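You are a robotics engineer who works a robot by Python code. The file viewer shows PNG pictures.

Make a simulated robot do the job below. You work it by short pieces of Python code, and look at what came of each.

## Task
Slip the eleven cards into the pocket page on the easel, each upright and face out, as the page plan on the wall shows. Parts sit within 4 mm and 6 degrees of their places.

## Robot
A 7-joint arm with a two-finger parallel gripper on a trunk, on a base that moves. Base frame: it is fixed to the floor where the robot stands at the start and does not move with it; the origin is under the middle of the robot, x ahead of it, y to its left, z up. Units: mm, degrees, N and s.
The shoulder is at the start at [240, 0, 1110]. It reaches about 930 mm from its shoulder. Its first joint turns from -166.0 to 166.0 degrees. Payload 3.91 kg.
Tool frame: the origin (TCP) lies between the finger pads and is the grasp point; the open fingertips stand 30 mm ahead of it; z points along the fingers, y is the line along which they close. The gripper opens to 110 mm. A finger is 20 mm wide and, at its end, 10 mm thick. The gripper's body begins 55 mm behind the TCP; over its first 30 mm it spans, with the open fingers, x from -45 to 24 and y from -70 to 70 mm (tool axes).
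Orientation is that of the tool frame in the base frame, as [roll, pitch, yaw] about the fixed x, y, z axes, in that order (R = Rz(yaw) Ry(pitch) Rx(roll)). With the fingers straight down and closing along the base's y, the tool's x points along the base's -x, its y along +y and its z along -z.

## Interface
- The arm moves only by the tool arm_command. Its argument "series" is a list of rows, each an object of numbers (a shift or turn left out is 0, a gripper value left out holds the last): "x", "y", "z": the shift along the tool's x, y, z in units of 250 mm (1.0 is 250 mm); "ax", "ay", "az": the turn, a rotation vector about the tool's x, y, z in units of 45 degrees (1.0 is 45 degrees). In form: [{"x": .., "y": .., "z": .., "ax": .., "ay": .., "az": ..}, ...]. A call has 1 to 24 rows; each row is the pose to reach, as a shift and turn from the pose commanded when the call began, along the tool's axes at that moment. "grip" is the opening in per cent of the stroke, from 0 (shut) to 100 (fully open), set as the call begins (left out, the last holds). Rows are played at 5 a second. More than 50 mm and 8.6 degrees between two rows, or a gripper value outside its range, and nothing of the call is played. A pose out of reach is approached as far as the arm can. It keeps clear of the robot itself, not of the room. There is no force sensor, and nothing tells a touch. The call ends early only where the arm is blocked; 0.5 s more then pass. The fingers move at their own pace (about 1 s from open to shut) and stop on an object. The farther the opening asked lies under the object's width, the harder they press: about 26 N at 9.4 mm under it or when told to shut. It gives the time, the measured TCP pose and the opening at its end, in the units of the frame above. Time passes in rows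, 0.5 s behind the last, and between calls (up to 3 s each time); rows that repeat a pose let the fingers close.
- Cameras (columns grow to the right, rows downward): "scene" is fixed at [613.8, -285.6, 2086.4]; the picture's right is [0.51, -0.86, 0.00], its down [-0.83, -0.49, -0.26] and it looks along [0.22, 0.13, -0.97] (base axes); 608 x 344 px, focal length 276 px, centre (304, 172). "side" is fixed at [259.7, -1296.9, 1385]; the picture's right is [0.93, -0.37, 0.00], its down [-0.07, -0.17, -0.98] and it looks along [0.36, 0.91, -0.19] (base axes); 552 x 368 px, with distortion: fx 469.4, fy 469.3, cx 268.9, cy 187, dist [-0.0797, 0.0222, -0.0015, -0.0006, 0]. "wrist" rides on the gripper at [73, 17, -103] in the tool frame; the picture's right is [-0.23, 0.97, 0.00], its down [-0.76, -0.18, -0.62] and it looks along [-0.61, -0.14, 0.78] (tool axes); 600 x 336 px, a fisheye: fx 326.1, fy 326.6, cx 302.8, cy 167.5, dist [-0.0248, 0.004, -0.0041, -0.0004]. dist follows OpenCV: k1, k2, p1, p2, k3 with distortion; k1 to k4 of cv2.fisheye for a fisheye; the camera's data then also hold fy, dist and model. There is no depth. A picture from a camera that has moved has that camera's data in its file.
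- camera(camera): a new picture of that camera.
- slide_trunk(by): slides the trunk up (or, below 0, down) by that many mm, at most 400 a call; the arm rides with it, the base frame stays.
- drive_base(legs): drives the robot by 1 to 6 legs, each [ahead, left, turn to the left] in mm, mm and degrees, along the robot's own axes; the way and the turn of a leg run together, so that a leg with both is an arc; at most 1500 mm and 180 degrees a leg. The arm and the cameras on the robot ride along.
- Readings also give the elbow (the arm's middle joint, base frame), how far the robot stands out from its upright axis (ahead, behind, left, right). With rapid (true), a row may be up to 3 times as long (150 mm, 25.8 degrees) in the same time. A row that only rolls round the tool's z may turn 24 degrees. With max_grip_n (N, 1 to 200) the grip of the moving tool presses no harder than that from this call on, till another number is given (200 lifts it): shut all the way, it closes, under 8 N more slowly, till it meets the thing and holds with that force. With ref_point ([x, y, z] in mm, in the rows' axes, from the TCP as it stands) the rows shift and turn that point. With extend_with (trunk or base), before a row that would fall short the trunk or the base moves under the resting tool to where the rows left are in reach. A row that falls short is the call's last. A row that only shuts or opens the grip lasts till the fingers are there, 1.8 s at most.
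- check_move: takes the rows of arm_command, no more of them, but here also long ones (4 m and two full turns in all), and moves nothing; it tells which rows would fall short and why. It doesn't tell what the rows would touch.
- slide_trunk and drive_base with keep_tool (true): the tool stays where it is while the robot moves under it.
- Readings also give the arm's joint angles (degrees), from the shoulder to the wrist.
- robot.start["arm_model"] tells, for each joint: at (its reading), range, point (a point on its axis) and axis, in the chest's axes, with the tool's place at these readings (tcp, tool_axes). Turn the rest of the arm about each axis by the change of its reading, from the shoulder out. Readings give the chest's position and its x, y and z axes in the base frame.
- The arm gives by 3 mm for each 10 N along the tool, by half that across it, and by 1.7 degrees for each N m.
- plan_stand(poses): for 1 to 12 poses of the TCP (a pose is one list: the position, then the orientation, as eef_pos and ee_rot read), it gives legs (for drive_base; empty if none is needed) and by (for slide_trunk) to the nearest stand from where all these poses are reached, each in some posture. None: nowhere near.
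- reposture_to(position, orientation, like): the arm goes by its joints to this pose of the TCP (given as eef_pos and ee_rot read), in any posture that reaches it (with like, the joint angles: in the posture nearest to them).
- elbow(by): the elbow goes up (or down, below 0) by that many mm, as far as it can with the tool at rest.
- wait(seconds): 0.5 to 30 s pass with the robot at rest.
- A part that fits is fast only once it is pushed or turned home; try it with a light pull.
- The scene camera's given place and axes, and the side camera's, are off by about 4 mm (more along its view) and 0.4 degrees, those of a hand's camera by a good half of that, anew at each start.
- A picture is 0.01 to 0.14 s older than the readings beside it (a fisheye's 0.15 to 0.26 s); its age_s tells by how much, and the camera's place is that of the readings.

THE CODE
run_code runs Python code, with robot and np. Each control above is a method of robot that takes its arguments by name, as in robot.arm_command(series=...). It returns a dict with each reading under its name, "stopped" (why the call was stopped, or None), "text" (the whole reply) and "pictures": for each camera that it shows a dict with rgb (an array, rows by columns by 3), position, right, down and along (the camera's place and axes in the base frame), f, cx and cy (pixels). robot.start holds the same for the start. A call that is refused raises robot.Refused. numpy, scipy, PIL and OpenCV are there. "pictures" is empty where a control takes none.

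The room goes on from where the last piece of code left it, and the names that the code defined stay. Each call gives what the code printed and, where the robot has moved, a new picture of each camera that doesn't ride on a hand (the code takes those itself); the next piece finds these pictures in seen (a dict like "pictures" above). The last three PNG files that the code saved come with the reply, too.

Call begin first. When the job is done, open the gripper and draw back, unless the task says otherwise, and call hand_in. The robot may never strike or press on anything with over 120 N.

Request:
begin()

```text
The code runs in /workdir/runs/start0.
clock: 0.0
eef_pos: [456.8, -152.2, 1214.4]
ee_rot: [-180.0, -0.1, -180.0]
opening: 110.4
joint angles: [-35.7, 111.8, 44.5, 122.7, 44.2, 111.0, 74.9]
elbow: [518.9, 170.6, 1265.3]
trunk travel left (down, up): [-625.0, 57.0]
robot x, y, heading: [1.2, -2.5, 0.3]
stands out: [592.0, 340.0, 340.0, 340.0]
chest position: [139.9, -0.3, 1108.1]
chest axes: [[1.0, 0.0, 0.0], [0.0, 1.0, 0.0], [0.0, 0.0, 1.0]]
at 0 s; pictures: scene, side
```

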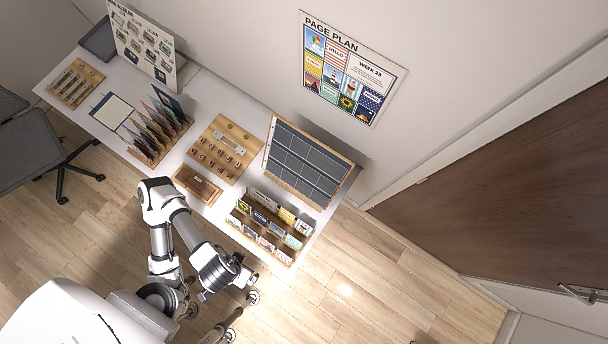

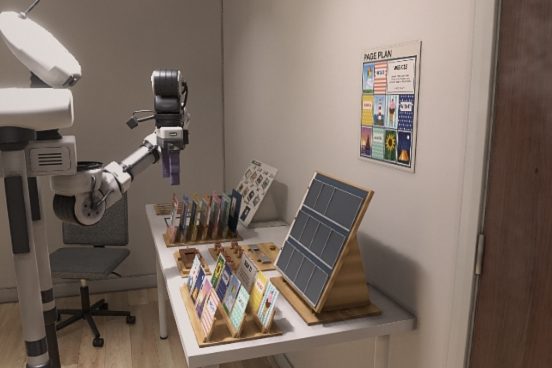

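```python
import numpy as np, cv2
from PIL import Image
print(robot.start.keys())
for k,v in robot.start.items():
    if k!='pictures': print(k, v)
for k,p in robot.start['pictures'].items():
    print(k,{a:b for a,b in p.items() if a!='rgb'})
def save(p,name,s=2,box=None):
    im=p['rgb'] if isinstance(p,dict) else p
    if box: im=im[box[1]:box[3],box[0]:box[2]]
    Image.fromarray(im).resize((int(im.shape[1]*s),int(im.shape[0]*s)),Image.LANCZOS).save(name)
save(robot.start['pictures']['scene'],'a.png',5,(180,0,420,290))
save(robot.start['pictures']['side'],'b.png',4,(140,20,440,368))
r=robot.camera(camera='wrist')
save(r['pictures']['wrist'],'c.png',2)
print({a:b for a,b in r['pictures']['wrist'].items() if a!='rgb'})
```

```text
dict_keys(['stopped', 'text', 'clock', 'eef_pos', 'ee_rot', 'opening', 'joint angles', 'elbow', 'trunk travel left (down, up)', 'robot x, y, heading', 'stands out', 'chest position', 'chest axes', 'pictures', 'arm_model'])
stopped None
text clock: 0.0
eef_pos: [456.8, -152.2, 1214.4]
ee_rot: [-180.0, -0.1, -180.0]
opening: 110.4
joint angles: [-35.7, 111.8, 44.5, 122.7, 44.2, 111.0, 74.9]
elbow: [518.9, 170.6, 1265.3]
trunk travel left (down, up): [-625.0, 57.0]
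robot x, y, heading: [1.2, -2.5, 0.3]
stands out: [592.0, 340.0, 340.0, 340.0]
chest position: [139.9, -0.3, 1108.1]
chest axes: [[1.0, 0.0, 0.0], [0.0, 1.0, 0.0], [0.0, 0.0, 1.0]]
clock 0.0
eef_pos [456.8, -152.2, 1214.4]
ee_rot [-180.0, -0.1, -180.0]
opening 110.4
joint angles [-35.7, 111.8, 44.5, 122.7, 44.2, 111.0, 74.9]
elbow [518.9, 170.6, 1265.3]
trunk travel left (down, up) [-625.0, 57.0]
robot x, y, heading [1.2, -2.5, 0.3]
stands out [592.0, 340.0, 340.0, 340.0]
chest position [139.9, -0.3, 1108.1]
chest axes [[1.0, 0.0, 0.0], [0.0, 1.0, 0.0], [0.0, 0.0, 1.0]]
arm_model {'at': [-35.68, 111.76, 44.45, 122.65, 44.16, 110.98, 74.85], 'range': [[-164.0, 164.0], [-66.0, 124.0], [-147.0, 147.0], [2.0, 147.0], [-164.0, 164.0], [-115.0, 115.0], [-172.0, 172.0]], 'point': [[100.0, 0.0, 100.0], [100.0, 0.0, 0.0], [181.5, 58.5, 40.0], [378.4, 169.5, 156.9], [376.4, 68.0, 221.7], [316.6, -152.6, 309.4], [316.6, -152.6, 239.4]], 'axis': [[0.0, 0.0, -1.0], [0.5832, -0.8123, 0.0], [0.7544, 0.5417, 0.3707], [0.6272, -0.4284, -0.6504], [-0.2442, -0.9012, 0.3581], [0.9652, -0.2615, 0.0001], [0.0001, -0.0001, -1.0]], 'slides': [False, False, False, False, False, False, False], 'tcp': [316.6, -152.6, 104.4], 'tool_axes': [[-1.0, 0.0002, -0.0001], [0.0002, 1.0, -0.0001], [0.0001, -0.0001, -1.0]]}
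scene {'position': array([ 613.8, -285.6, 2086.4]), 'right': array([ 0.506 , -0.8625,  0.    ]), 'down': array([-0.8336, -0.489 , -0.2569]), 'along': array([ 0.2216,  0.13  , -0.9664]), 'f': 276.1, 'cx': 304.0, 'cy': 172.0, 'age_s': 0.088}
wrist {'position': array([ 382.7, -136.9, 1317.7]), 'right': array([ 0.2262,  0.9741, -0.    ]), 'down': array([ 0.7616, -0.1768,  0.6234]), 'along': array([ 0.6072, -0.141 , -0.7819]), 'f': 326.1, 'cx': 302.8, 'cy': 167.5, 'fy': 326.6, 'dist': array([-0.0248,  0.004 , -0.0041, -0.0004]), 'model': 'fisheye', 'age_s': 0.234}
side {'position': array([  259.7, -1296.9,  1385. ]), 'right': array([ 0.929, -0.37 ,  0.   ]), 'down': array([-0.0696, -0.1748, -0.9821]), 'along': array([ 0.3634,  0.9124, -0.1882]), 'f': 469.4, 'cx': 268.9, 'cy': 187.0, 'fy': 469.3, 'dist': array([-0.0797,  0.0222, -0.0015, -0.0006,  0.    ]), 'model': 'radial', 'age_s': 0.077}
{'position': array([ 382.7, -136.9, 1317.7]), 'right': array([ 0.2262,  0.9741, -0.    ]), 'down': array([ 0.7616, -0.1768,  0.6234]), 'along': array([ 0.6072, -0.141 , -0.7819]), 'f': 326.1, 'cx': 302.8, 'cy': 167.5, 'fy': 326.6, 'dist': array([-0.0248,  0.004 , -0.0041, -0.0004]), 'model': 'fisheye', 'age_s': 0.234}
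at 0 s; pictures: a.png, b.png, c.png
```

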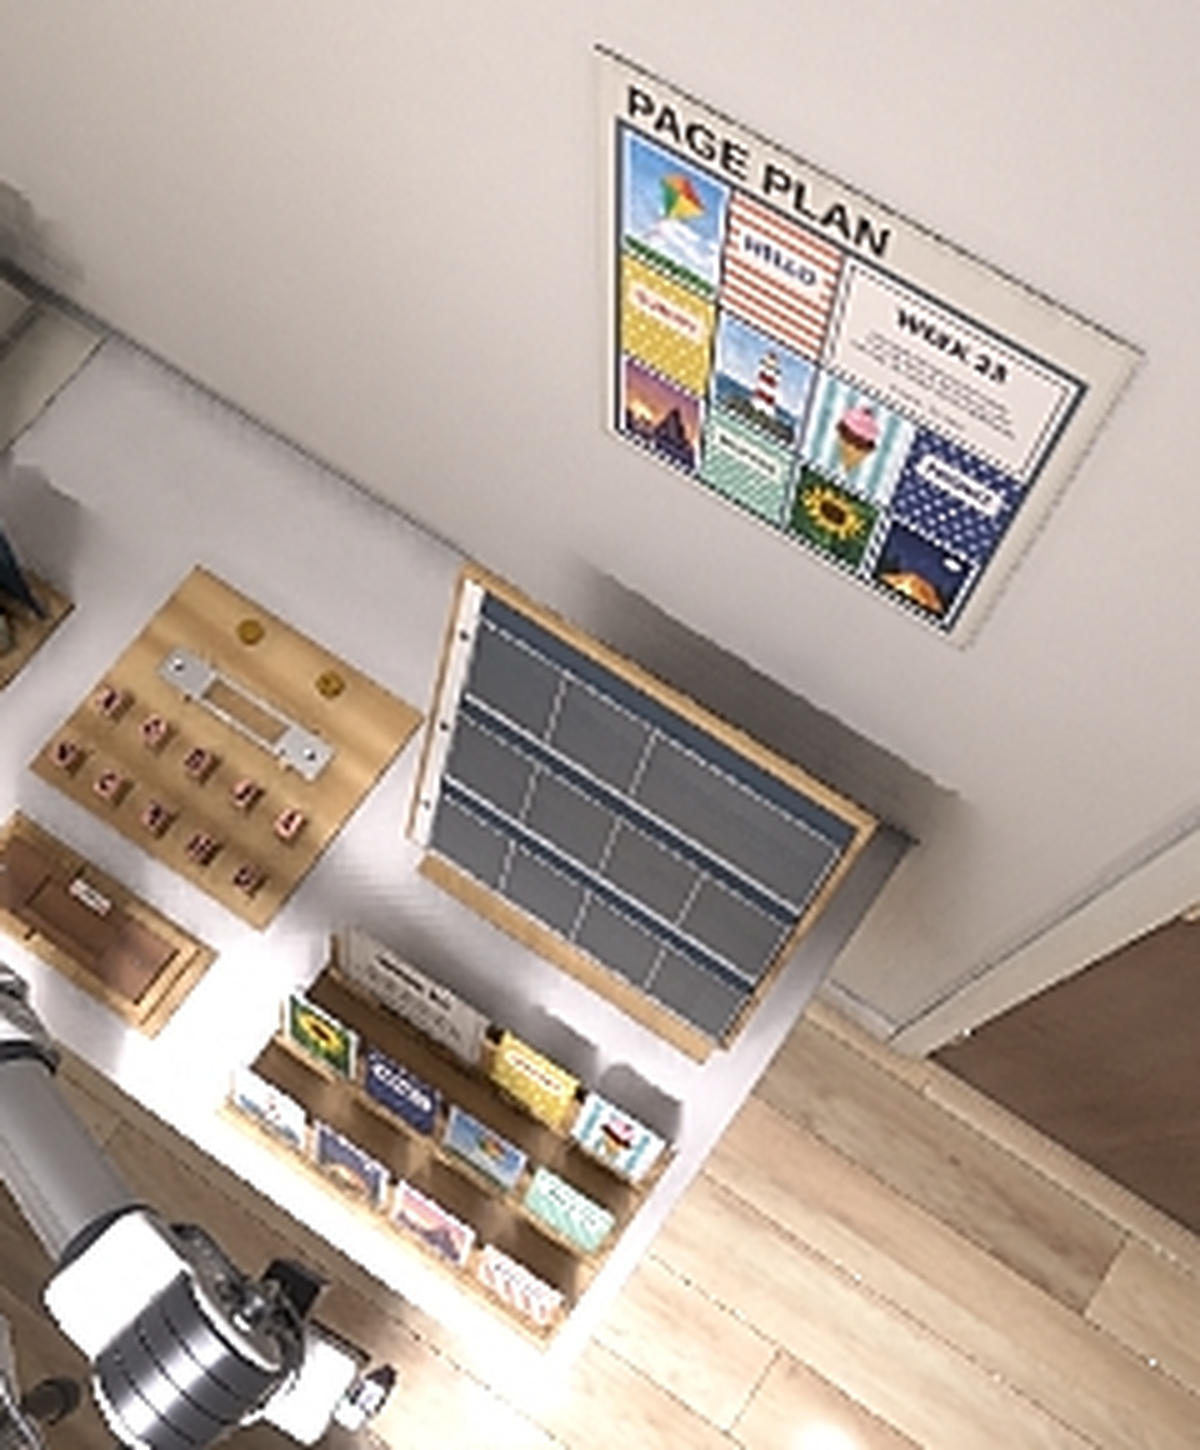

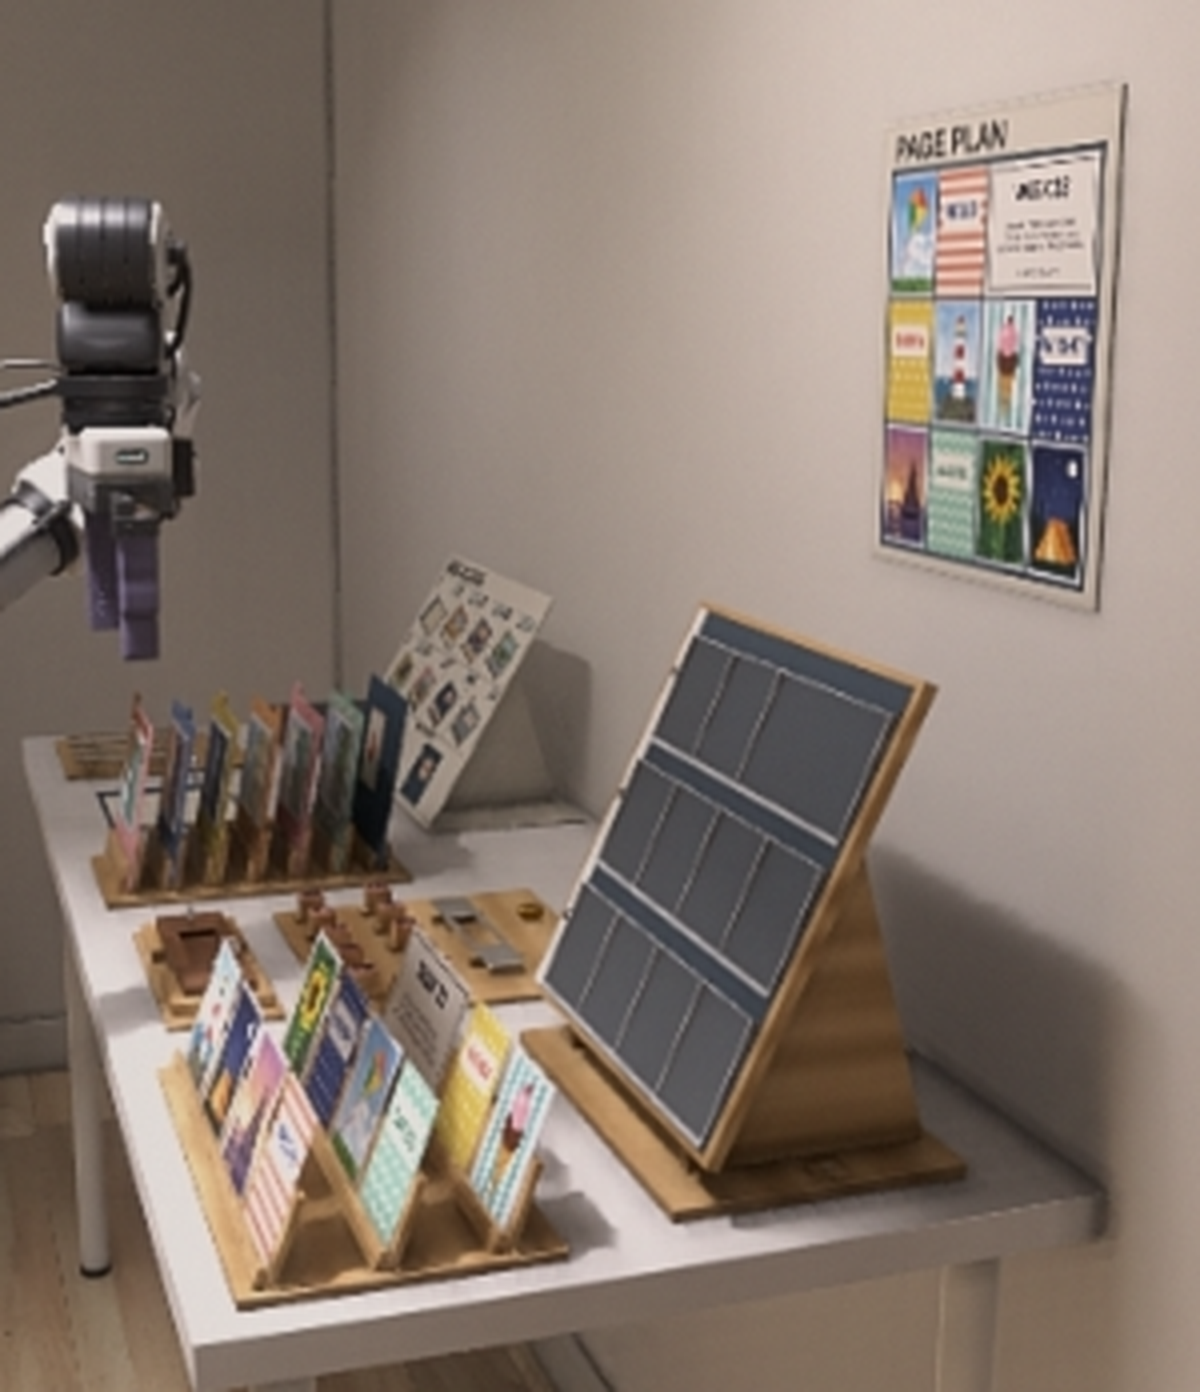

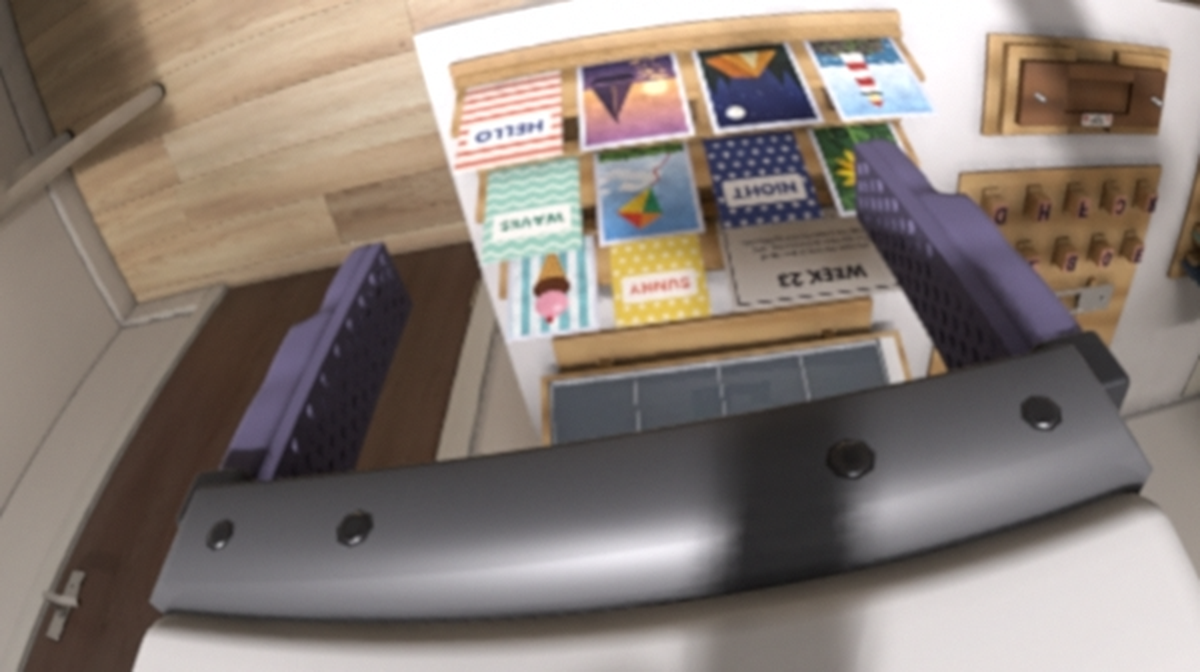

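```python
from scipy.spatial.transform import Rotation as Rot
from scipy.optimize import least_squares
np.set_printoptions(precision=1,suppress=True,linewidth=150)
def cammat(p): return np.array([[p['f'],0,p['cx']],[0,p.get('fy',p['f']),p['cy']],[0,0,1.]])
def camR(p): return np.array([p['right'],p['down'],p['along']])
def ray(p,uv):
    uv=np.array(uv,float).reshape(-1,1,2);K=cammat(p)
    m=p.get('model')
    if m=='fisheye': n=cv2.fisheye.undistortPoints(uv,K,np.array(p['dist'],float))
    elif m=='radial': n=cv2.undistortPoints(uv,K,np.array(p['dist'],float))
    else: n=cv2.undistortPoints(uv,K,None)
    n=n.reshape(-1,2); d=np.c_[n,np.ones(len(n))]@camR(p)
    d/=np.linalg.norm(d,axis=1)[:,None]
    return d.squeeze()
def proj(p,X):
    X=np.array(X,float).reshape(-1,3); c=(X-p['position'])@camR(p).T
    m=p.get('model'); fx=p['f'];fy=p.get('fy',fx)
    if m=='fisheye':
        r=np.hypot(c[:,0],c[:,1])+1e-12; th=np.arctan2(r,c[:,2]);k=p['dist']
        td=th*(1+k[0]*th**2+k[1]*th**4+k[2]*th**6+k[3]*th**8)
        x=c[:,0]/r*td;y=c[:,1]/r*td
    else:
        x=c[:,0]/c[:,2];y=c[:,1]/c[:,2]
        if m=='radial':
            k1,k2,p1,p2,k3=p['dist'];r2=x*x+y*y;f=1+k1*r2+k2*r2*r2+k3*r2**3
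            x,y=x*f+2*p1*x*y+p2*(r2+2*x*x),y*f+p1*(r2+2*y*y)+2*p2*x*y
    return np.c_[fx*x+p['cx'],fy*y+p['cy']].squeeze()
def tri(obs):
    A=np.zeros((3,3));b=np.zeros(3)
    for p,uv in obs:
        d=ray(p,uv);M=np.eye(3)-np.outer(d,d);A+=M;b+=M@p['position']
    X=np.linalg.solve(A,b)
    return X,[float(np.round(np.linalg.norm(proj(p,X)-uv),1)) for p,uv in obs]
S0=robot.start['pictures']['scene'];D0=robot.start['pictures']['side'];W0=r['pictures']['wrist']
a=lambda x,y:(180+(x+.5)/5-.5,(y+.5)/5-.5); b=lambda x,y:(140+(x+.5)/4-.5,20+(y+.5)/4-.5)
for n,s,d in [('easel TL',(468,565),(703,603)),('easel TR',(872,820),(925,680)),('easel BR',(722,1048),(707,1168)),('easel BL',(408,835),(537,985)),
 ('rack FR',(548,1345),(240,1300)),('rack FL',(220,1108),(160,1070)),('table FR',(555,1395),(195,1348)),('table BR',(918,842),(1108,1195)),
 ('ice TR',(668,1140),(556,1092)),('plan TR',(1143,352),(1125,83)),('plan BR',(965,650),(1097,610)),('plan TL',(595,45),(885,125)),('light TL',(243,1068),(227,938))]:
    print(n,*tri([(S0,a(*s)),(D0,b(*d))]))
```

```text
easel TL [ 965.2   56.  1150. ] [0.7, 0.8]
easel TR [ 942.8 -296.  1151.7] [0.4, 0.5]
easel BR [ 797.  -283.7  833.1] [0.1, 0.2]
easel BL [821.7  70.  834.9] [0.1, 0.1]
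rack FR [ 490.4 -278.   798.1] [1.2, 2.1]
rack FL [514.6  89.9 798.3] [1.1, 1.5]
table FR [ 456.7 -305.   787.8] [1.2, 2.2]
table BR [1074.5 -350.   790.2] [0.0, 0.0]
ice TR [ 693.4 -281.4  903. ] [0.6, 1.1]
plan TR [1075.6 -295.9 1529.7] [0.7, 0.6]
plan BR [1075.3 -295.2 1188.8] [0.4, 0.5]
plan TL [1094.5   12.2 1530.8] [0.1, 0.1]
light TL [562.6  58.5 912. ] [0.6, 0.8]
at 0 s; pictures: none, as the robot has not moved
```

```python
from scipy.spatial.transform import Slerp
class St: pass
st=St(); st.last=robot.start
def poseof(r): return np.array(r['eef_pos'],float),Rot.from_euler('xyz',r['ee_rot'],degrees=True).as_matrix()
st.p,st.R=poseof(robot.start)
def sync(r=None):
    r=r or st.last; st.p,st.R=poseof(r)
def rows_to(wps,step=40,astep=7):
    rows=[];p0,R0=st.p,st.R
    for p1,R1 in wps:
        p1=np.array(p1,float)
        ang=np.degrees(Rot.from_matrix(R0.T@R1).magnitude())
        n=max(1,int(np.ceil(max(np.linalg.norm(p1-p0)/step,ang/astep)-1e-6)))
        rv=Rot.from_matrix(R0.T@R1).as_rotvec()
        for i in range(1,n+1):
            rows.append((p0+(p1-p0)*i/n,R0@Rot.from_rotvec(rv*i/n).as_matrix()))
        p0,R0=p1,R1
    return rows
def rel(p,R):
    d=st.R.T@(p-st.p)/250; a=np.degrees(Rot.from_matrix(st.R.T@R).as_rotvec())/45
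    return dict(x=float(d[0]),y=float(d[1]),z=float(d[2]),ax=float(a[0]),ay=float(a[1]),az=float(a[2]))
def path(wps,step=40,astep=7,hold=0,verbose=True,**kw):
    rows=rows_to(wps,step,astep); rows+= [rows[-1]]*hold
    while rows:
        ch,rows=rows[:24],rows[24:]
        r=robot.arm_command(series=[rel(*q) for q in ch],**kw); st.last=r
        st.p,st.R=ch[-1]
        if r['stopped']:
            print('STOPPED',r['stopped'],r['text']); sync(); raise RuntimeError('stopped')
    p,R=poseof(r)
    if verbose: print('at',p,'err',p-st.p,'rot err',np.round(np.degrees(Rot.from_matrix(R@st.R.T).as_rotvec()),2).tolist(),'open',r['opening'],'J',r['joint angles'],'t',r['clock'])
    return r
def go(p,R=None,**kw): return path([(p,st.R if R is None else R)],**kw)
def check(wps):
    return robot.check_move(series=[rel(np.array(p,float),R) for p,R in wps])['text']
def toolR(pitch,yaw=0,top=False,roll=0):
    # pitch: degrees below horizontal of fingers; top: camera above
    z=np.array([np.cos(np.radians(pitch)),0,-np.sin(np.radians(pitch))]); y=np.array([0,-1. if top else 1.,0]); x=np.cross(y,z)
    return Rot.from_euler('z',yaw,degrees=True).as_matrix()@np.c_[x,y,z]@Rot.from_euler('z',roll,degrees=True).as_matrix()
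views=[]
def snap(name=None,s=2,flip=False):
    r=robot.camera(camera='wrist'); p=dict(r['pictures']['wrist'])
    rr=r if 'eef_pos' in r else st.last
    p['tp'],p['tR']=poseof(rr); p['cp'],p['cR']=st.p.copy(),st.R.copy(); p['J']=rr['joint angles']; p['open']=rr['opening']
    views.append(p)
    if name: save(p['rgb'][::-1,::-1].copy() if flip else p,name,s)
    print('view',len(views)-1)
    return p
print(r.keys(), r['text'])
print(check([([700,-110,1130],toolR(60,-4))]))
print(check([([700,-110,1130],toolR(60,-4)),([700,-110,1130],toolR(60,-4,roll=-90)),([700,-110,1130],toolR(60,-4,roll=-179)),([700,-110,1130],toolR(25,-4,top=True))]))
print(check([([700,-110,1130],toolR(60,-4)),([700,-110,1130],toolR(60,-4,roll=90)),([700,-110,1130],toolR(60,-4,roll=179)),([700,-110,1130],toolR(25,-4,top=True))]))
```

```text
dict_keys(['stopped', 'text', 'taken', 'pictures']) taken
every row is in reach
every row is in reach
would fall short: row 2, 3 (row 2: joint 7 at its end (1 is at the shoulder); short by 1.0 mm and 28.0 degrees; another posture of the arm reaches the last pose; with extend_with the robot looks for a place from which the rows are in reach)
at 0 s; pictures: scene, side
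```

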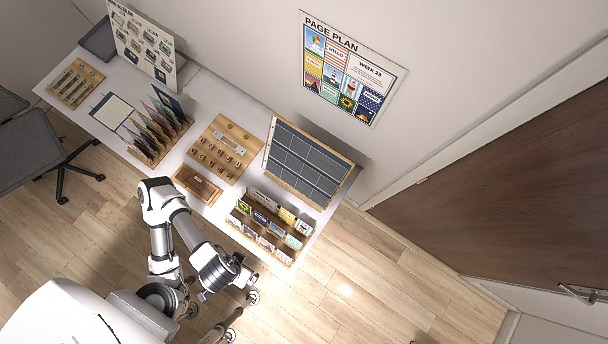

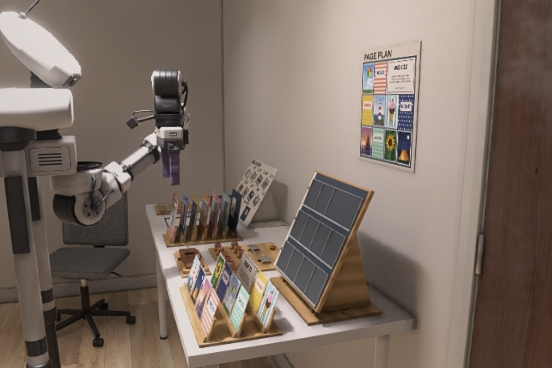

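```python
go([620,-120,1180],toolR(50,-4)); snap('a.png',2,True)
go([740,-120,1140],toolR(45,-4)); snap('b.png',2,True)
```

```text
at [ 619.1 -120.5 1181.4] err [-0.9 -0.5  1.4] rot err [-0.06, 0.2, -0.06] open 110.4 J [-50.3, 108.8, 54.0, 132.6, 91.5, 97.5, 98.3] t 1.7
view 0
at [ 737.9 -121.4 1141.5] err [-2.1 -1.4  1.5] rot err [0.06, -0.2, 0.27] open 110.4 J [-47.1, 104.9, 68.8, 122.0, 109.5, 86.7, 106.5] t 3.2
view 1
at 3 s; pictures: scene, side, a.png, b.png
```

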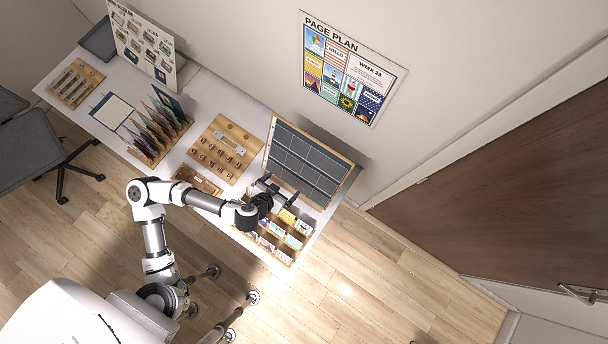

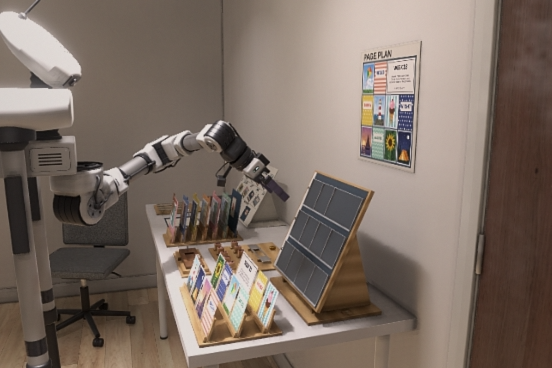

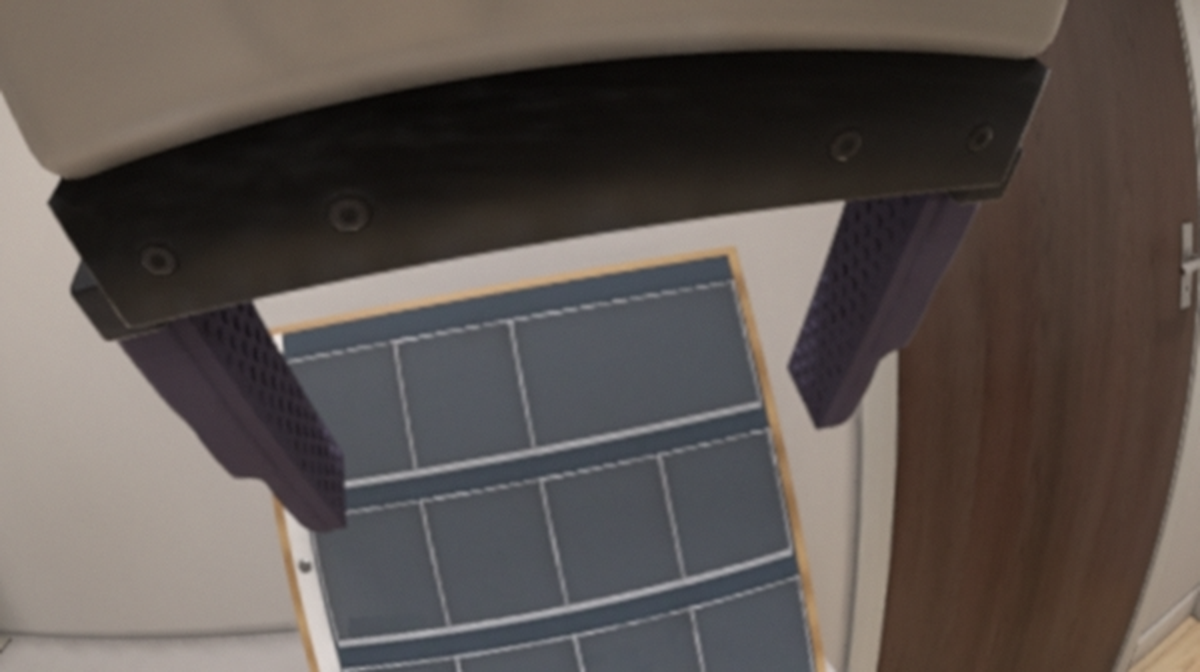

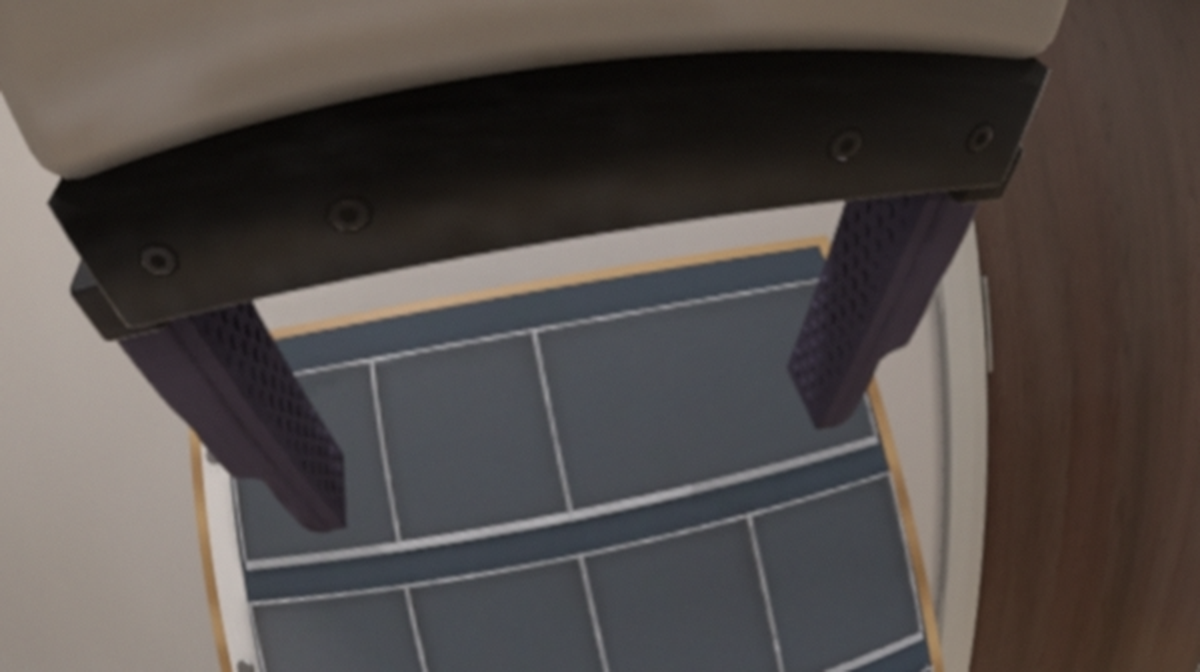

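```python
wp=[([680,-120,1200],toolR(50,-4)),([680,-120,1200],toolR(45,-4,roll=-90)),([680,-120,1200],toolR(40,-4,roll=-179)),([720,-120,1180],toolR(25,-4,top=True))]
print(check(wp))
path(wp,astep=8,hold=2); snap('a.png',2)
go([820,-120,1130],toolR(25,-4,top=True),hold=2); snap('b.png',2)
```

```text
every row is in reach
at [ 719.5 -121.  1179.8] err [-0.5 -1.  -0.2] rot err [0.02, -0.3, 0.19] open 110.4 J [-48.4, 99.4, 65.4, 133.4, 130.8, 90.5, -78.4] t 10.1
view 2
at [ 819.5 -120.4 1130.7] err [-0.5 -0.4  0.7] rot err [0.11, -0.21, 0.17] open 110.4 J [-44.8, 94.3, 76.0, 119.8, 141.2, 78.8, -73.3] t 11.2
view 3
at 11 s; pictures: scene, side, a.png, b.png
```

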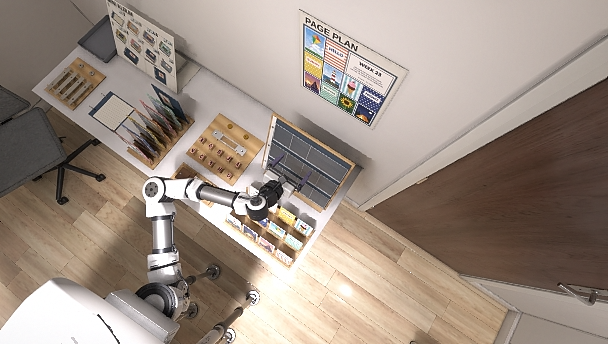

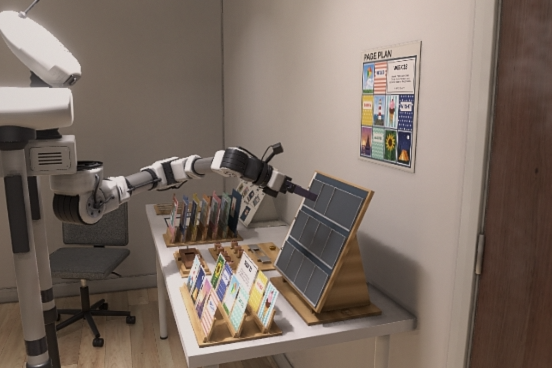

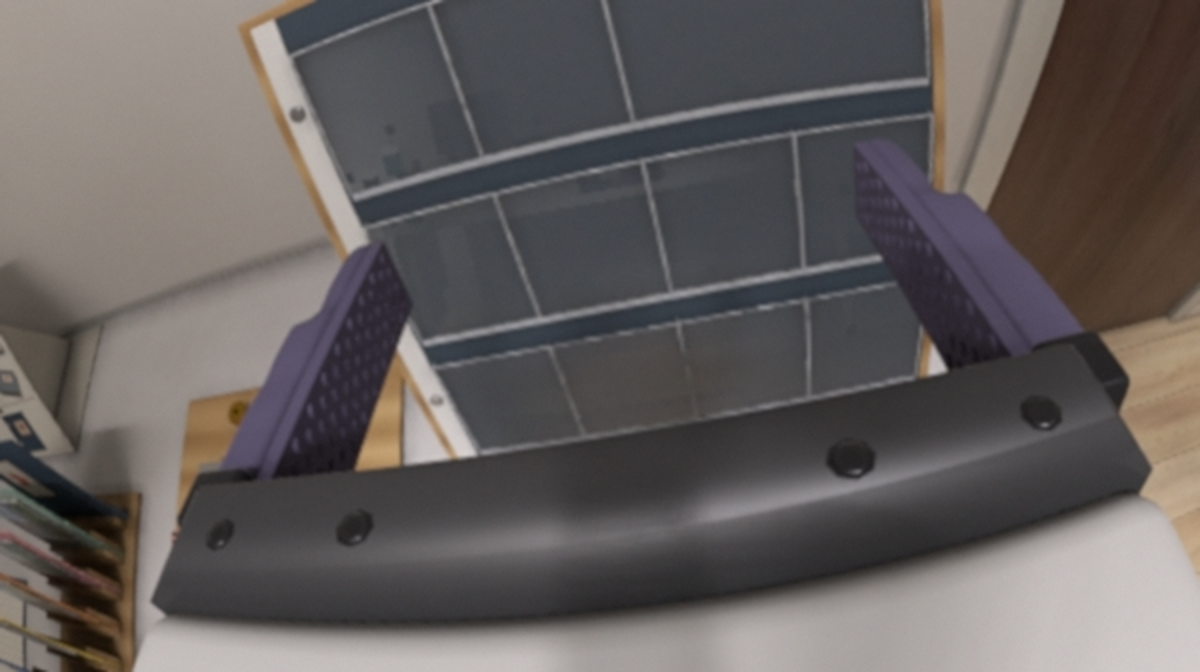

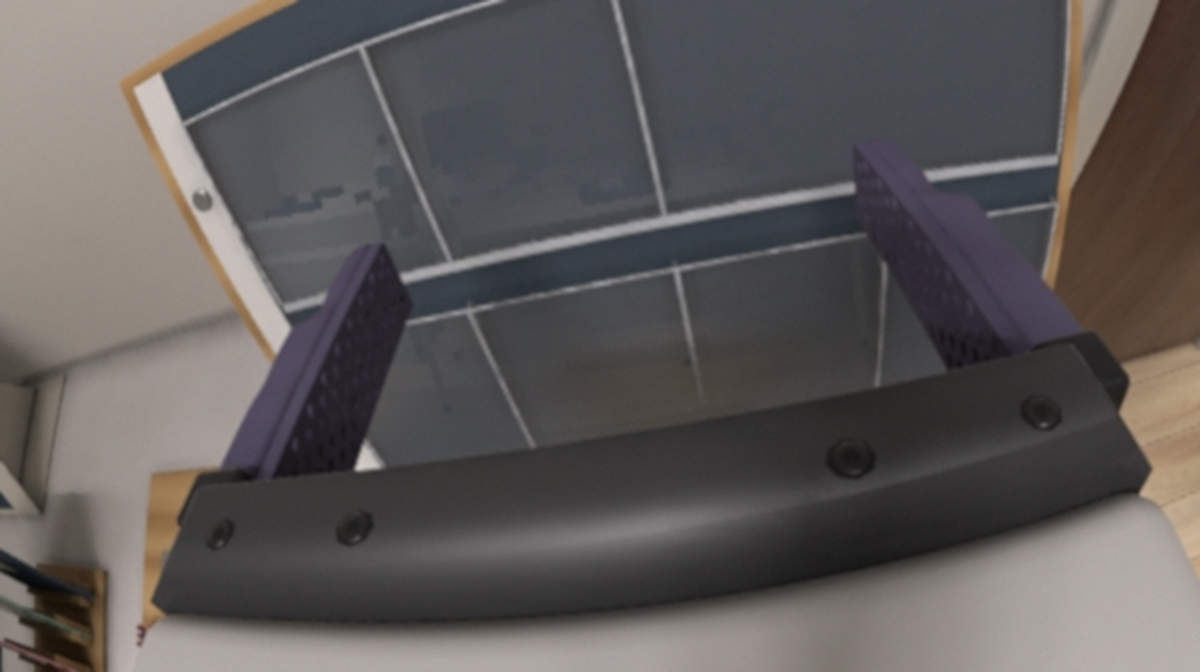

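```python
def frame(yaw,tilt):
    f=np.array([np.cos(np.radians(yaw)),np.sin(np.radians(yaw)),0]);Z=np.array([0,0,1.])
    u=np.cross(f,Z);v=np.sin(np.radians(tilt))*f+np.cos(np.radians(tilt))*Z;n=np.cross(u,v)
    return np.c_[u,v,n]
ER=frame(-3.8,25);EO=np.array([881.7,-113.4,992.4])
E=lambda u,v,n: EO+ER@np.array([u,v,n],float)
toE=lambda X:(np.array(X)-EO)@ER
print(toE(st.p))
go(E(0,170,90),toolR(55,-4,top=True),hold=2); snap('a.png',2)
go(E(0,190,55),toolR(72,-4,top=True),hold=2); snap('b.png',2)
print(toE(views[-1]['position']))
```

```text
[ 10.7  98.9 113.6]
at [ 873.1 -113.6 1183.6] err [ 1.1 -0.8 -0.9] rot err [0.08, -0.01, -0.04] open 110.4 J [-32.0, 103.6, 68.3, 84.9, 105.0, 90.0, -48.4] t 12.9
view 4
at [ 912.6 -115.4 1188.6] err [0.5 0.  0.8] rot err [-0.2, -0.19, -0.16] open 110.4 J [-17.2, 107.3, 71.5, 52.9, 96.9, 99.6, -32.1] t 14.1
view 5
[ 16.7 316.3  71.7]
at 14 s; pictures: scene, side, a.png, b.png
```

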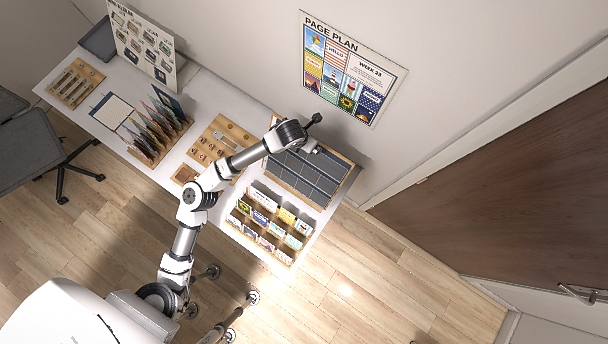

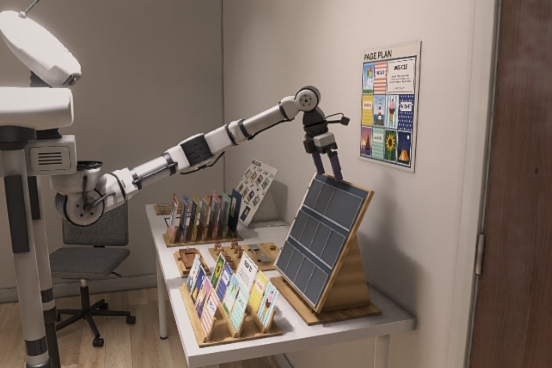

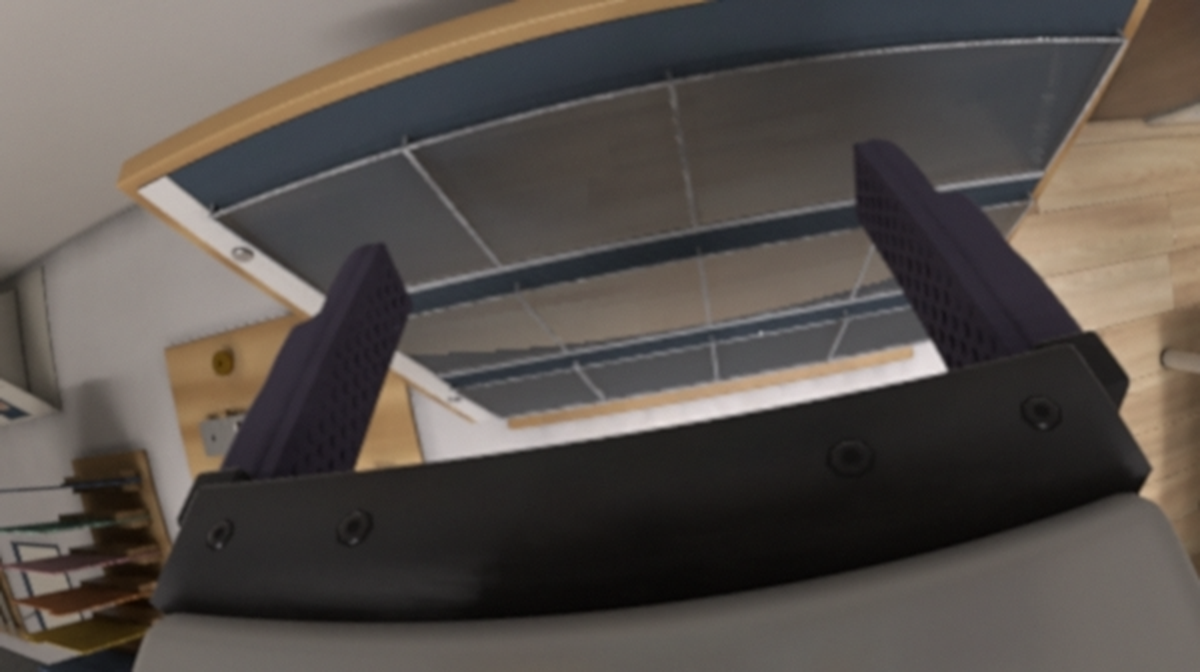

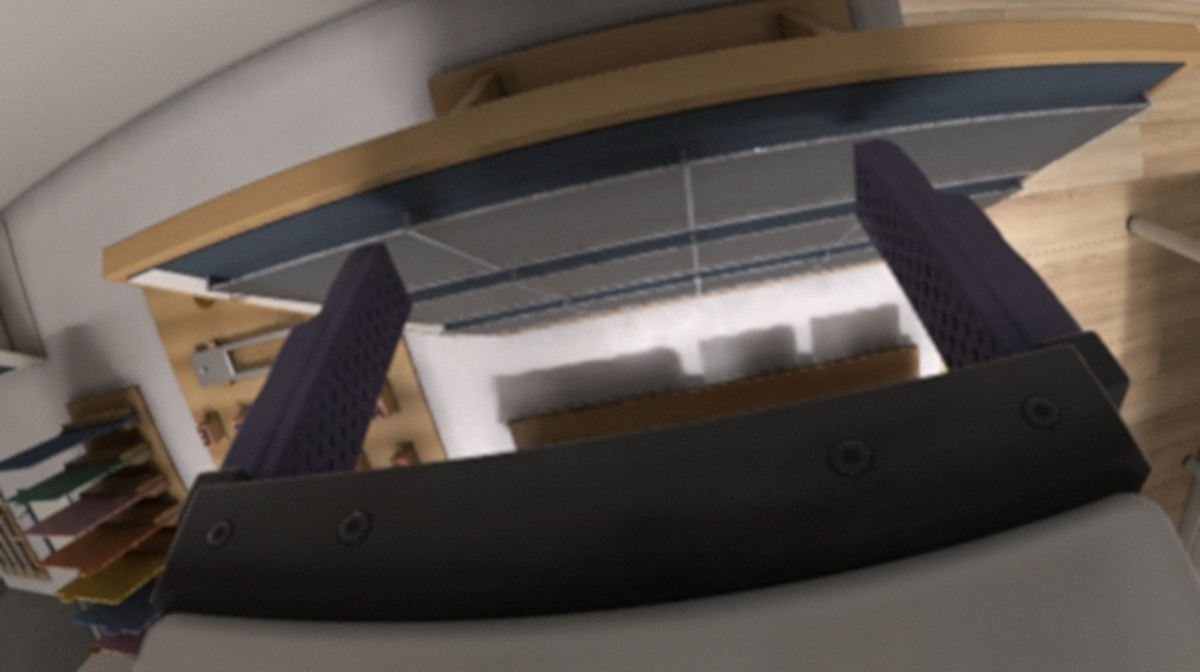

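```python
def enh(im,g=1.6): return np.clip(255*(im/255.)**(1/g),0,255).astype(np.uint8)
save(enh(views[5]['rgb']),'a.png',5,(80,40,380,190))
go(E(0,170,110),toolR(45,-4,top=True),verbose=False)
go([620,-100,1080],toolR(40,-4,top=True),verbose=False)
go([540,-100,1010],toolR(30,-4,top=True),hold=2); snap('b.png',2)
go([600,-100,1020],toolR(55,-4,top=True),hold=2); snap('c.png',2)
```

```text
at [ 630.4 -101.8 1084.6] err [90.4 -1.8 74.6] rot err [0.78, 10.37, 0.08] open 110.4 J [-53.9, 97.7, 68.6, 146.7, 117.6, 94.2, -87.0] t 17.5
view 6
at [ 691.1 -103.  1084.5] err [91.1 -3.  64.5] rot err [0.7, 10.28, 0.2] open 110.4 J [-47.0, 98.1, 68.2, 122.0, 95.0, 96.2, -70.7] t 19.1
view 7
at 19 s; pictures: scene, side, a.png, b.png, c.png
```

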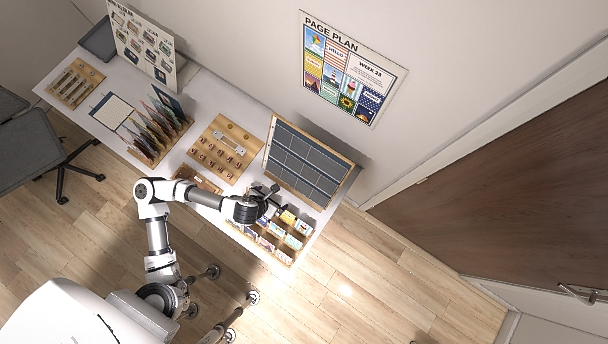

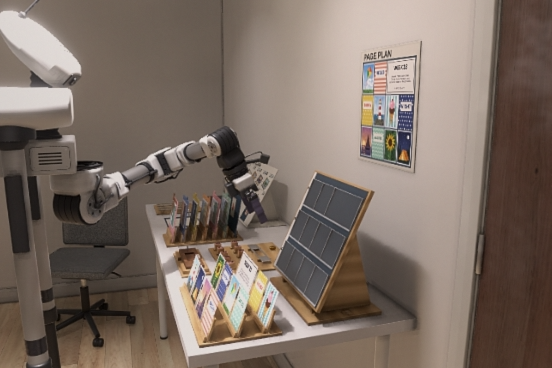

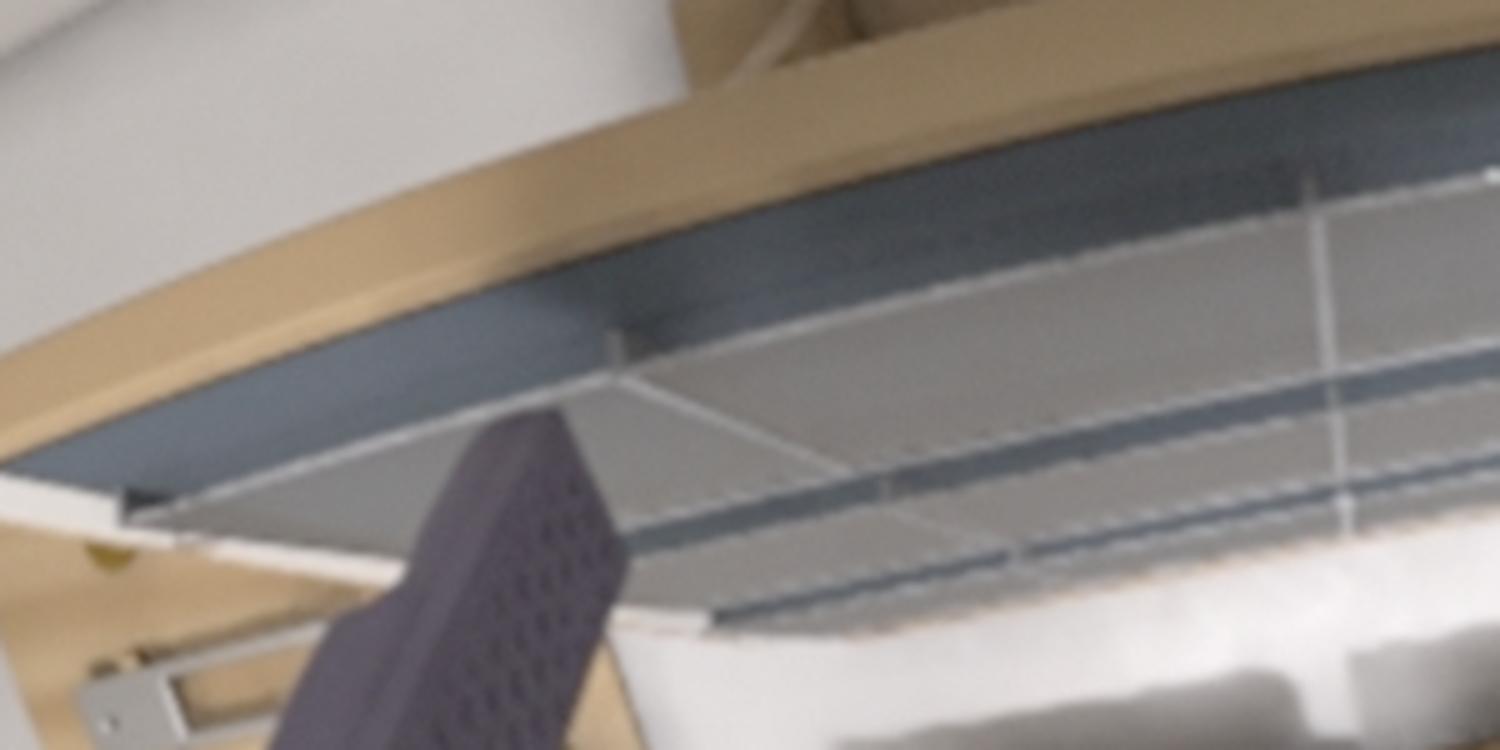

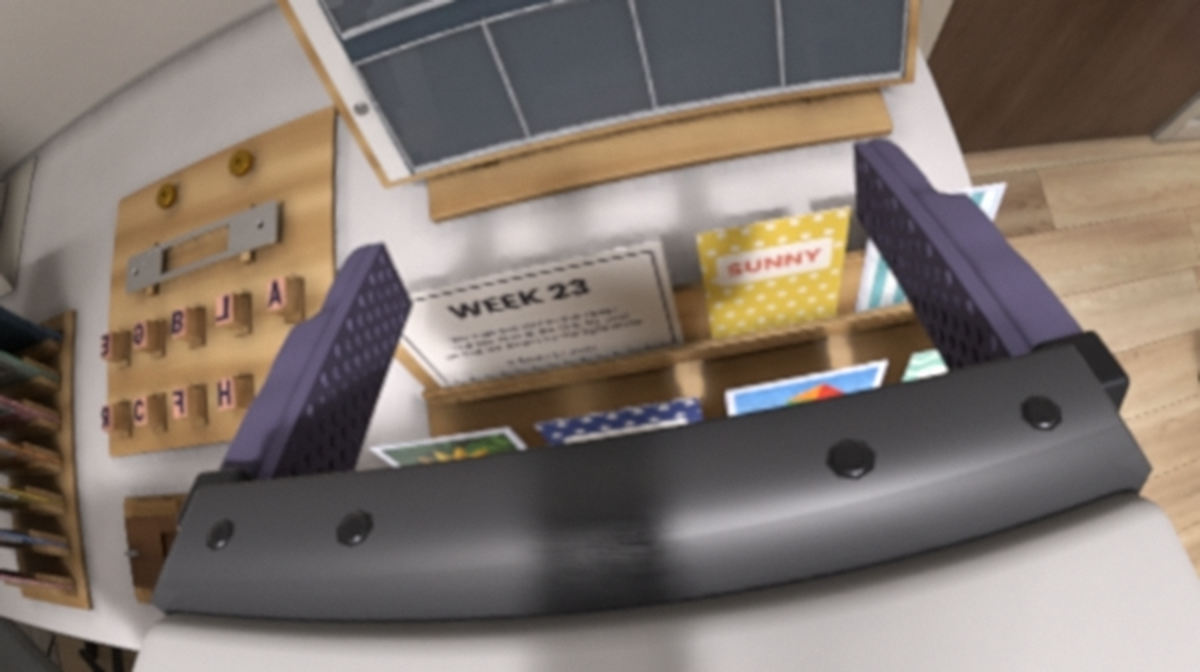

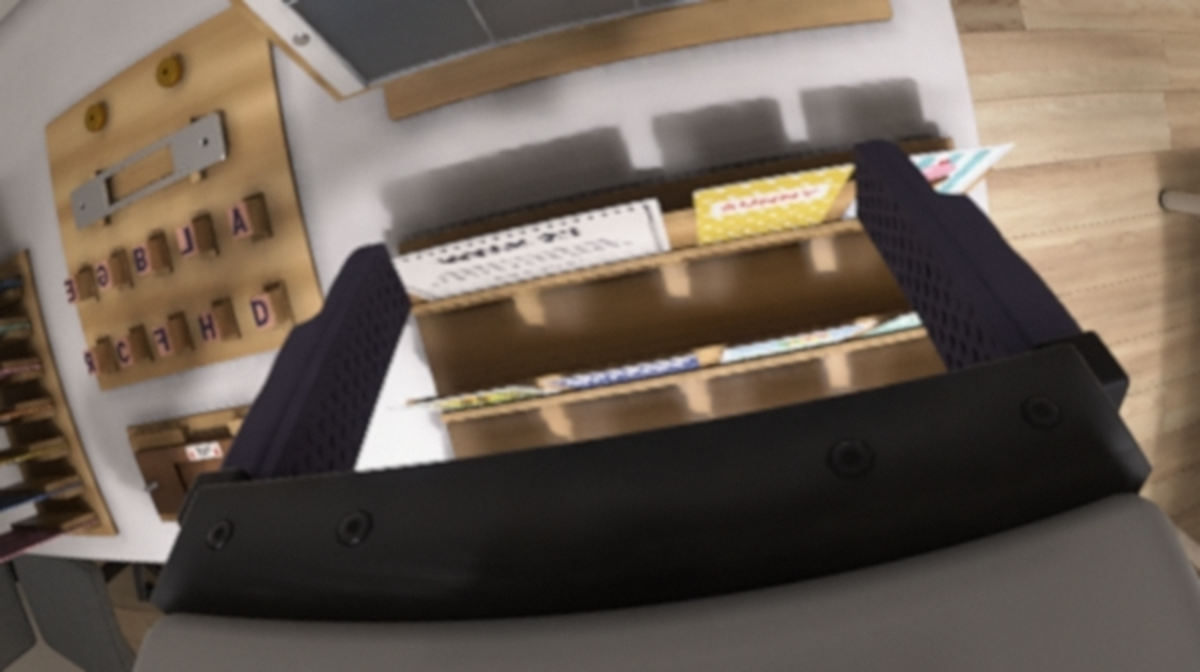

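```python
print(st.last['text'])
sync()
def path(wps,step=40,astep=7,hold=0,verbose=True,tol=6,**kw):
    rows=rows_to(wps,step,astep); rows+= [rows[-1]]*hold
    while rows:
        ch,rows=rows[:24],rows[24:]
        ser=[rel(*q) for q in ch]
        c=robot.check_move(series=ser)['text']
        if 'every row is in reach' not in c: raise RuntimeError('reach: '+c)
        r=robot.arm_command(series=ser,**kw); st.last=r
        st.p,st.R=ch[-1]
        p,R=poseof(r)
        if r['stopped'] or np.linalg.norm(p-st.p)>tol or np.degrees(Rot.from_matrix(R@st.R.T).magnitude())>3 or 'short' in r['text']:
            print('STOPPED/SHORT',r['stopped'],r['text'],'wanted',st.p); sync(); raise RuntimeError('stopped')
    if verbose: print('at',p,'err',p-st.p,'rot err',np.round(np.degrees(Rot.from_matrix(R@st.R.T).as_rotvec()),2).tolist(),'open',r['opening'],'J',r['joint angles'],'t',r['clock'])
    return r
r=robot.slide_trunk(by=45); print(r['text']); st.last=r
r=robot.drive_base(legs=[[-130,0,0]]); print(r['text']); st.last=r; sync()
for i in range(4):
    r=robot.wait(seconds=0.5); print(r['eef_pos'],r['ee_rot'],r['robot x, y, heading'],r['chest position'],r['joint angles'])
st.last=r; sync()
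snap('a.png')
```

```text
clock: 19.1
eef_pos: [691.1, -103.0, 1084.5]
ee_rot: [180.0, -24.7, -3.8]
opening: 110.4
joint angles: [-47.0, 98.1, 68.2, 122.0, 95.0, 96.2, -70.7]
elbow: [504.2, 237.2, 1174.0]
joints allow a turn about the tool's z of: [240.0, -100.0]
trunk travel left (down, up): [-625.0, 57.0]
robot x, y, heading: [1.2, -2.5, 0.3]
stands out: [734.0, 340.0, 340.0, 340.0]
chest position: [139.6, -0.4, 1111.1]
chest axes: [[1.0, 0.0, -0.0001], [0.0, 1.0, 0.0], [0.0001, 0.0, 1.0]]
clock: 20.3
eef_pos: [691.5, -104.6, 1130.3]
ee_rot: [180.0, -24.7, -3.8]
opening: 110.4
joint angles: [-46.9, 97.7, 68.0, 122.0, 95.3, 96.6, -70.7]
elbow: [506.9, 239.1, 1219.6]
trunk travel left (down, up): [-670.0, 12.0]
robot x, y, heading: [1.2, -2.5, 0.3]
stands out: [734.0, 340.0, 340.0, 340.0]
chest position: [140.5, -0.4, 1157.0]
chest axes: [[1.0, 0.0, -0.0001], [0.0, 1.0, 0.0], [0.0001, 0.0, 1.0]]
clock: 21.9
eef_pos: [560.8, -101.9, 1131.3]
ee_rot: [180.0, -24.7, -3.7]
opening: 110.4
joint angles: [-46.9, 97.8, 67.9, 122.0, 95.2, 96.6, -70.7]
elbow: [372.4, 236.9, 1216.9]
trunk travel left (down, up): [-671.0, 11.0]
robot x, y, heading: [-127.4, 1.4, -0.2]
stands out: [733.0, 340.0, 340.0, 340.0]
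chest position: [10.0, -0.4, 1157.2]
chest axes: [[1.0, 0.0012, 0.0005], [-0.0012, 1.0, 0.0], [-0.0005, 0.0, 1.0]]
[560.7, -102.0, 1130.9] [180.0, -24.7, -3.7] [-127.9, 1.4, -0.2] [9.9, -0.4, 1157.1] [-46.9, 97.8, 67.9, 122.0, 95.2, 96.6, -70.7]
[560.7, -102.0, 1130.9] [180.0, -24.7, -3.7] [-127.9, 1.4, -0.2] [9.9, -0.4, 1157.1] [-46.9, 97.8, 67.9, 122.0, 95.2, 96.6, -70.7]
[560.7, -102.0, 1130.9] [180.0, -24.7, -3.7] [-127.9, 1.4, -0.2] [9.9, -0.4, 1157.1] [-46.9, 97.8, 67.9, 122.0, 95.2, 96.6, -70.7]
[560.7, -102.0, 1130.9] [180.0, -24.7, -3.7] [-127.9, 1.4, -0.2] [9.9, -0.4, 1157.1] [-46.9, 97.8, 67.9, 122.0, 95.2, 96.6, -70.7]
view 8
at 24 s; pictures: scene, side, a.png
```

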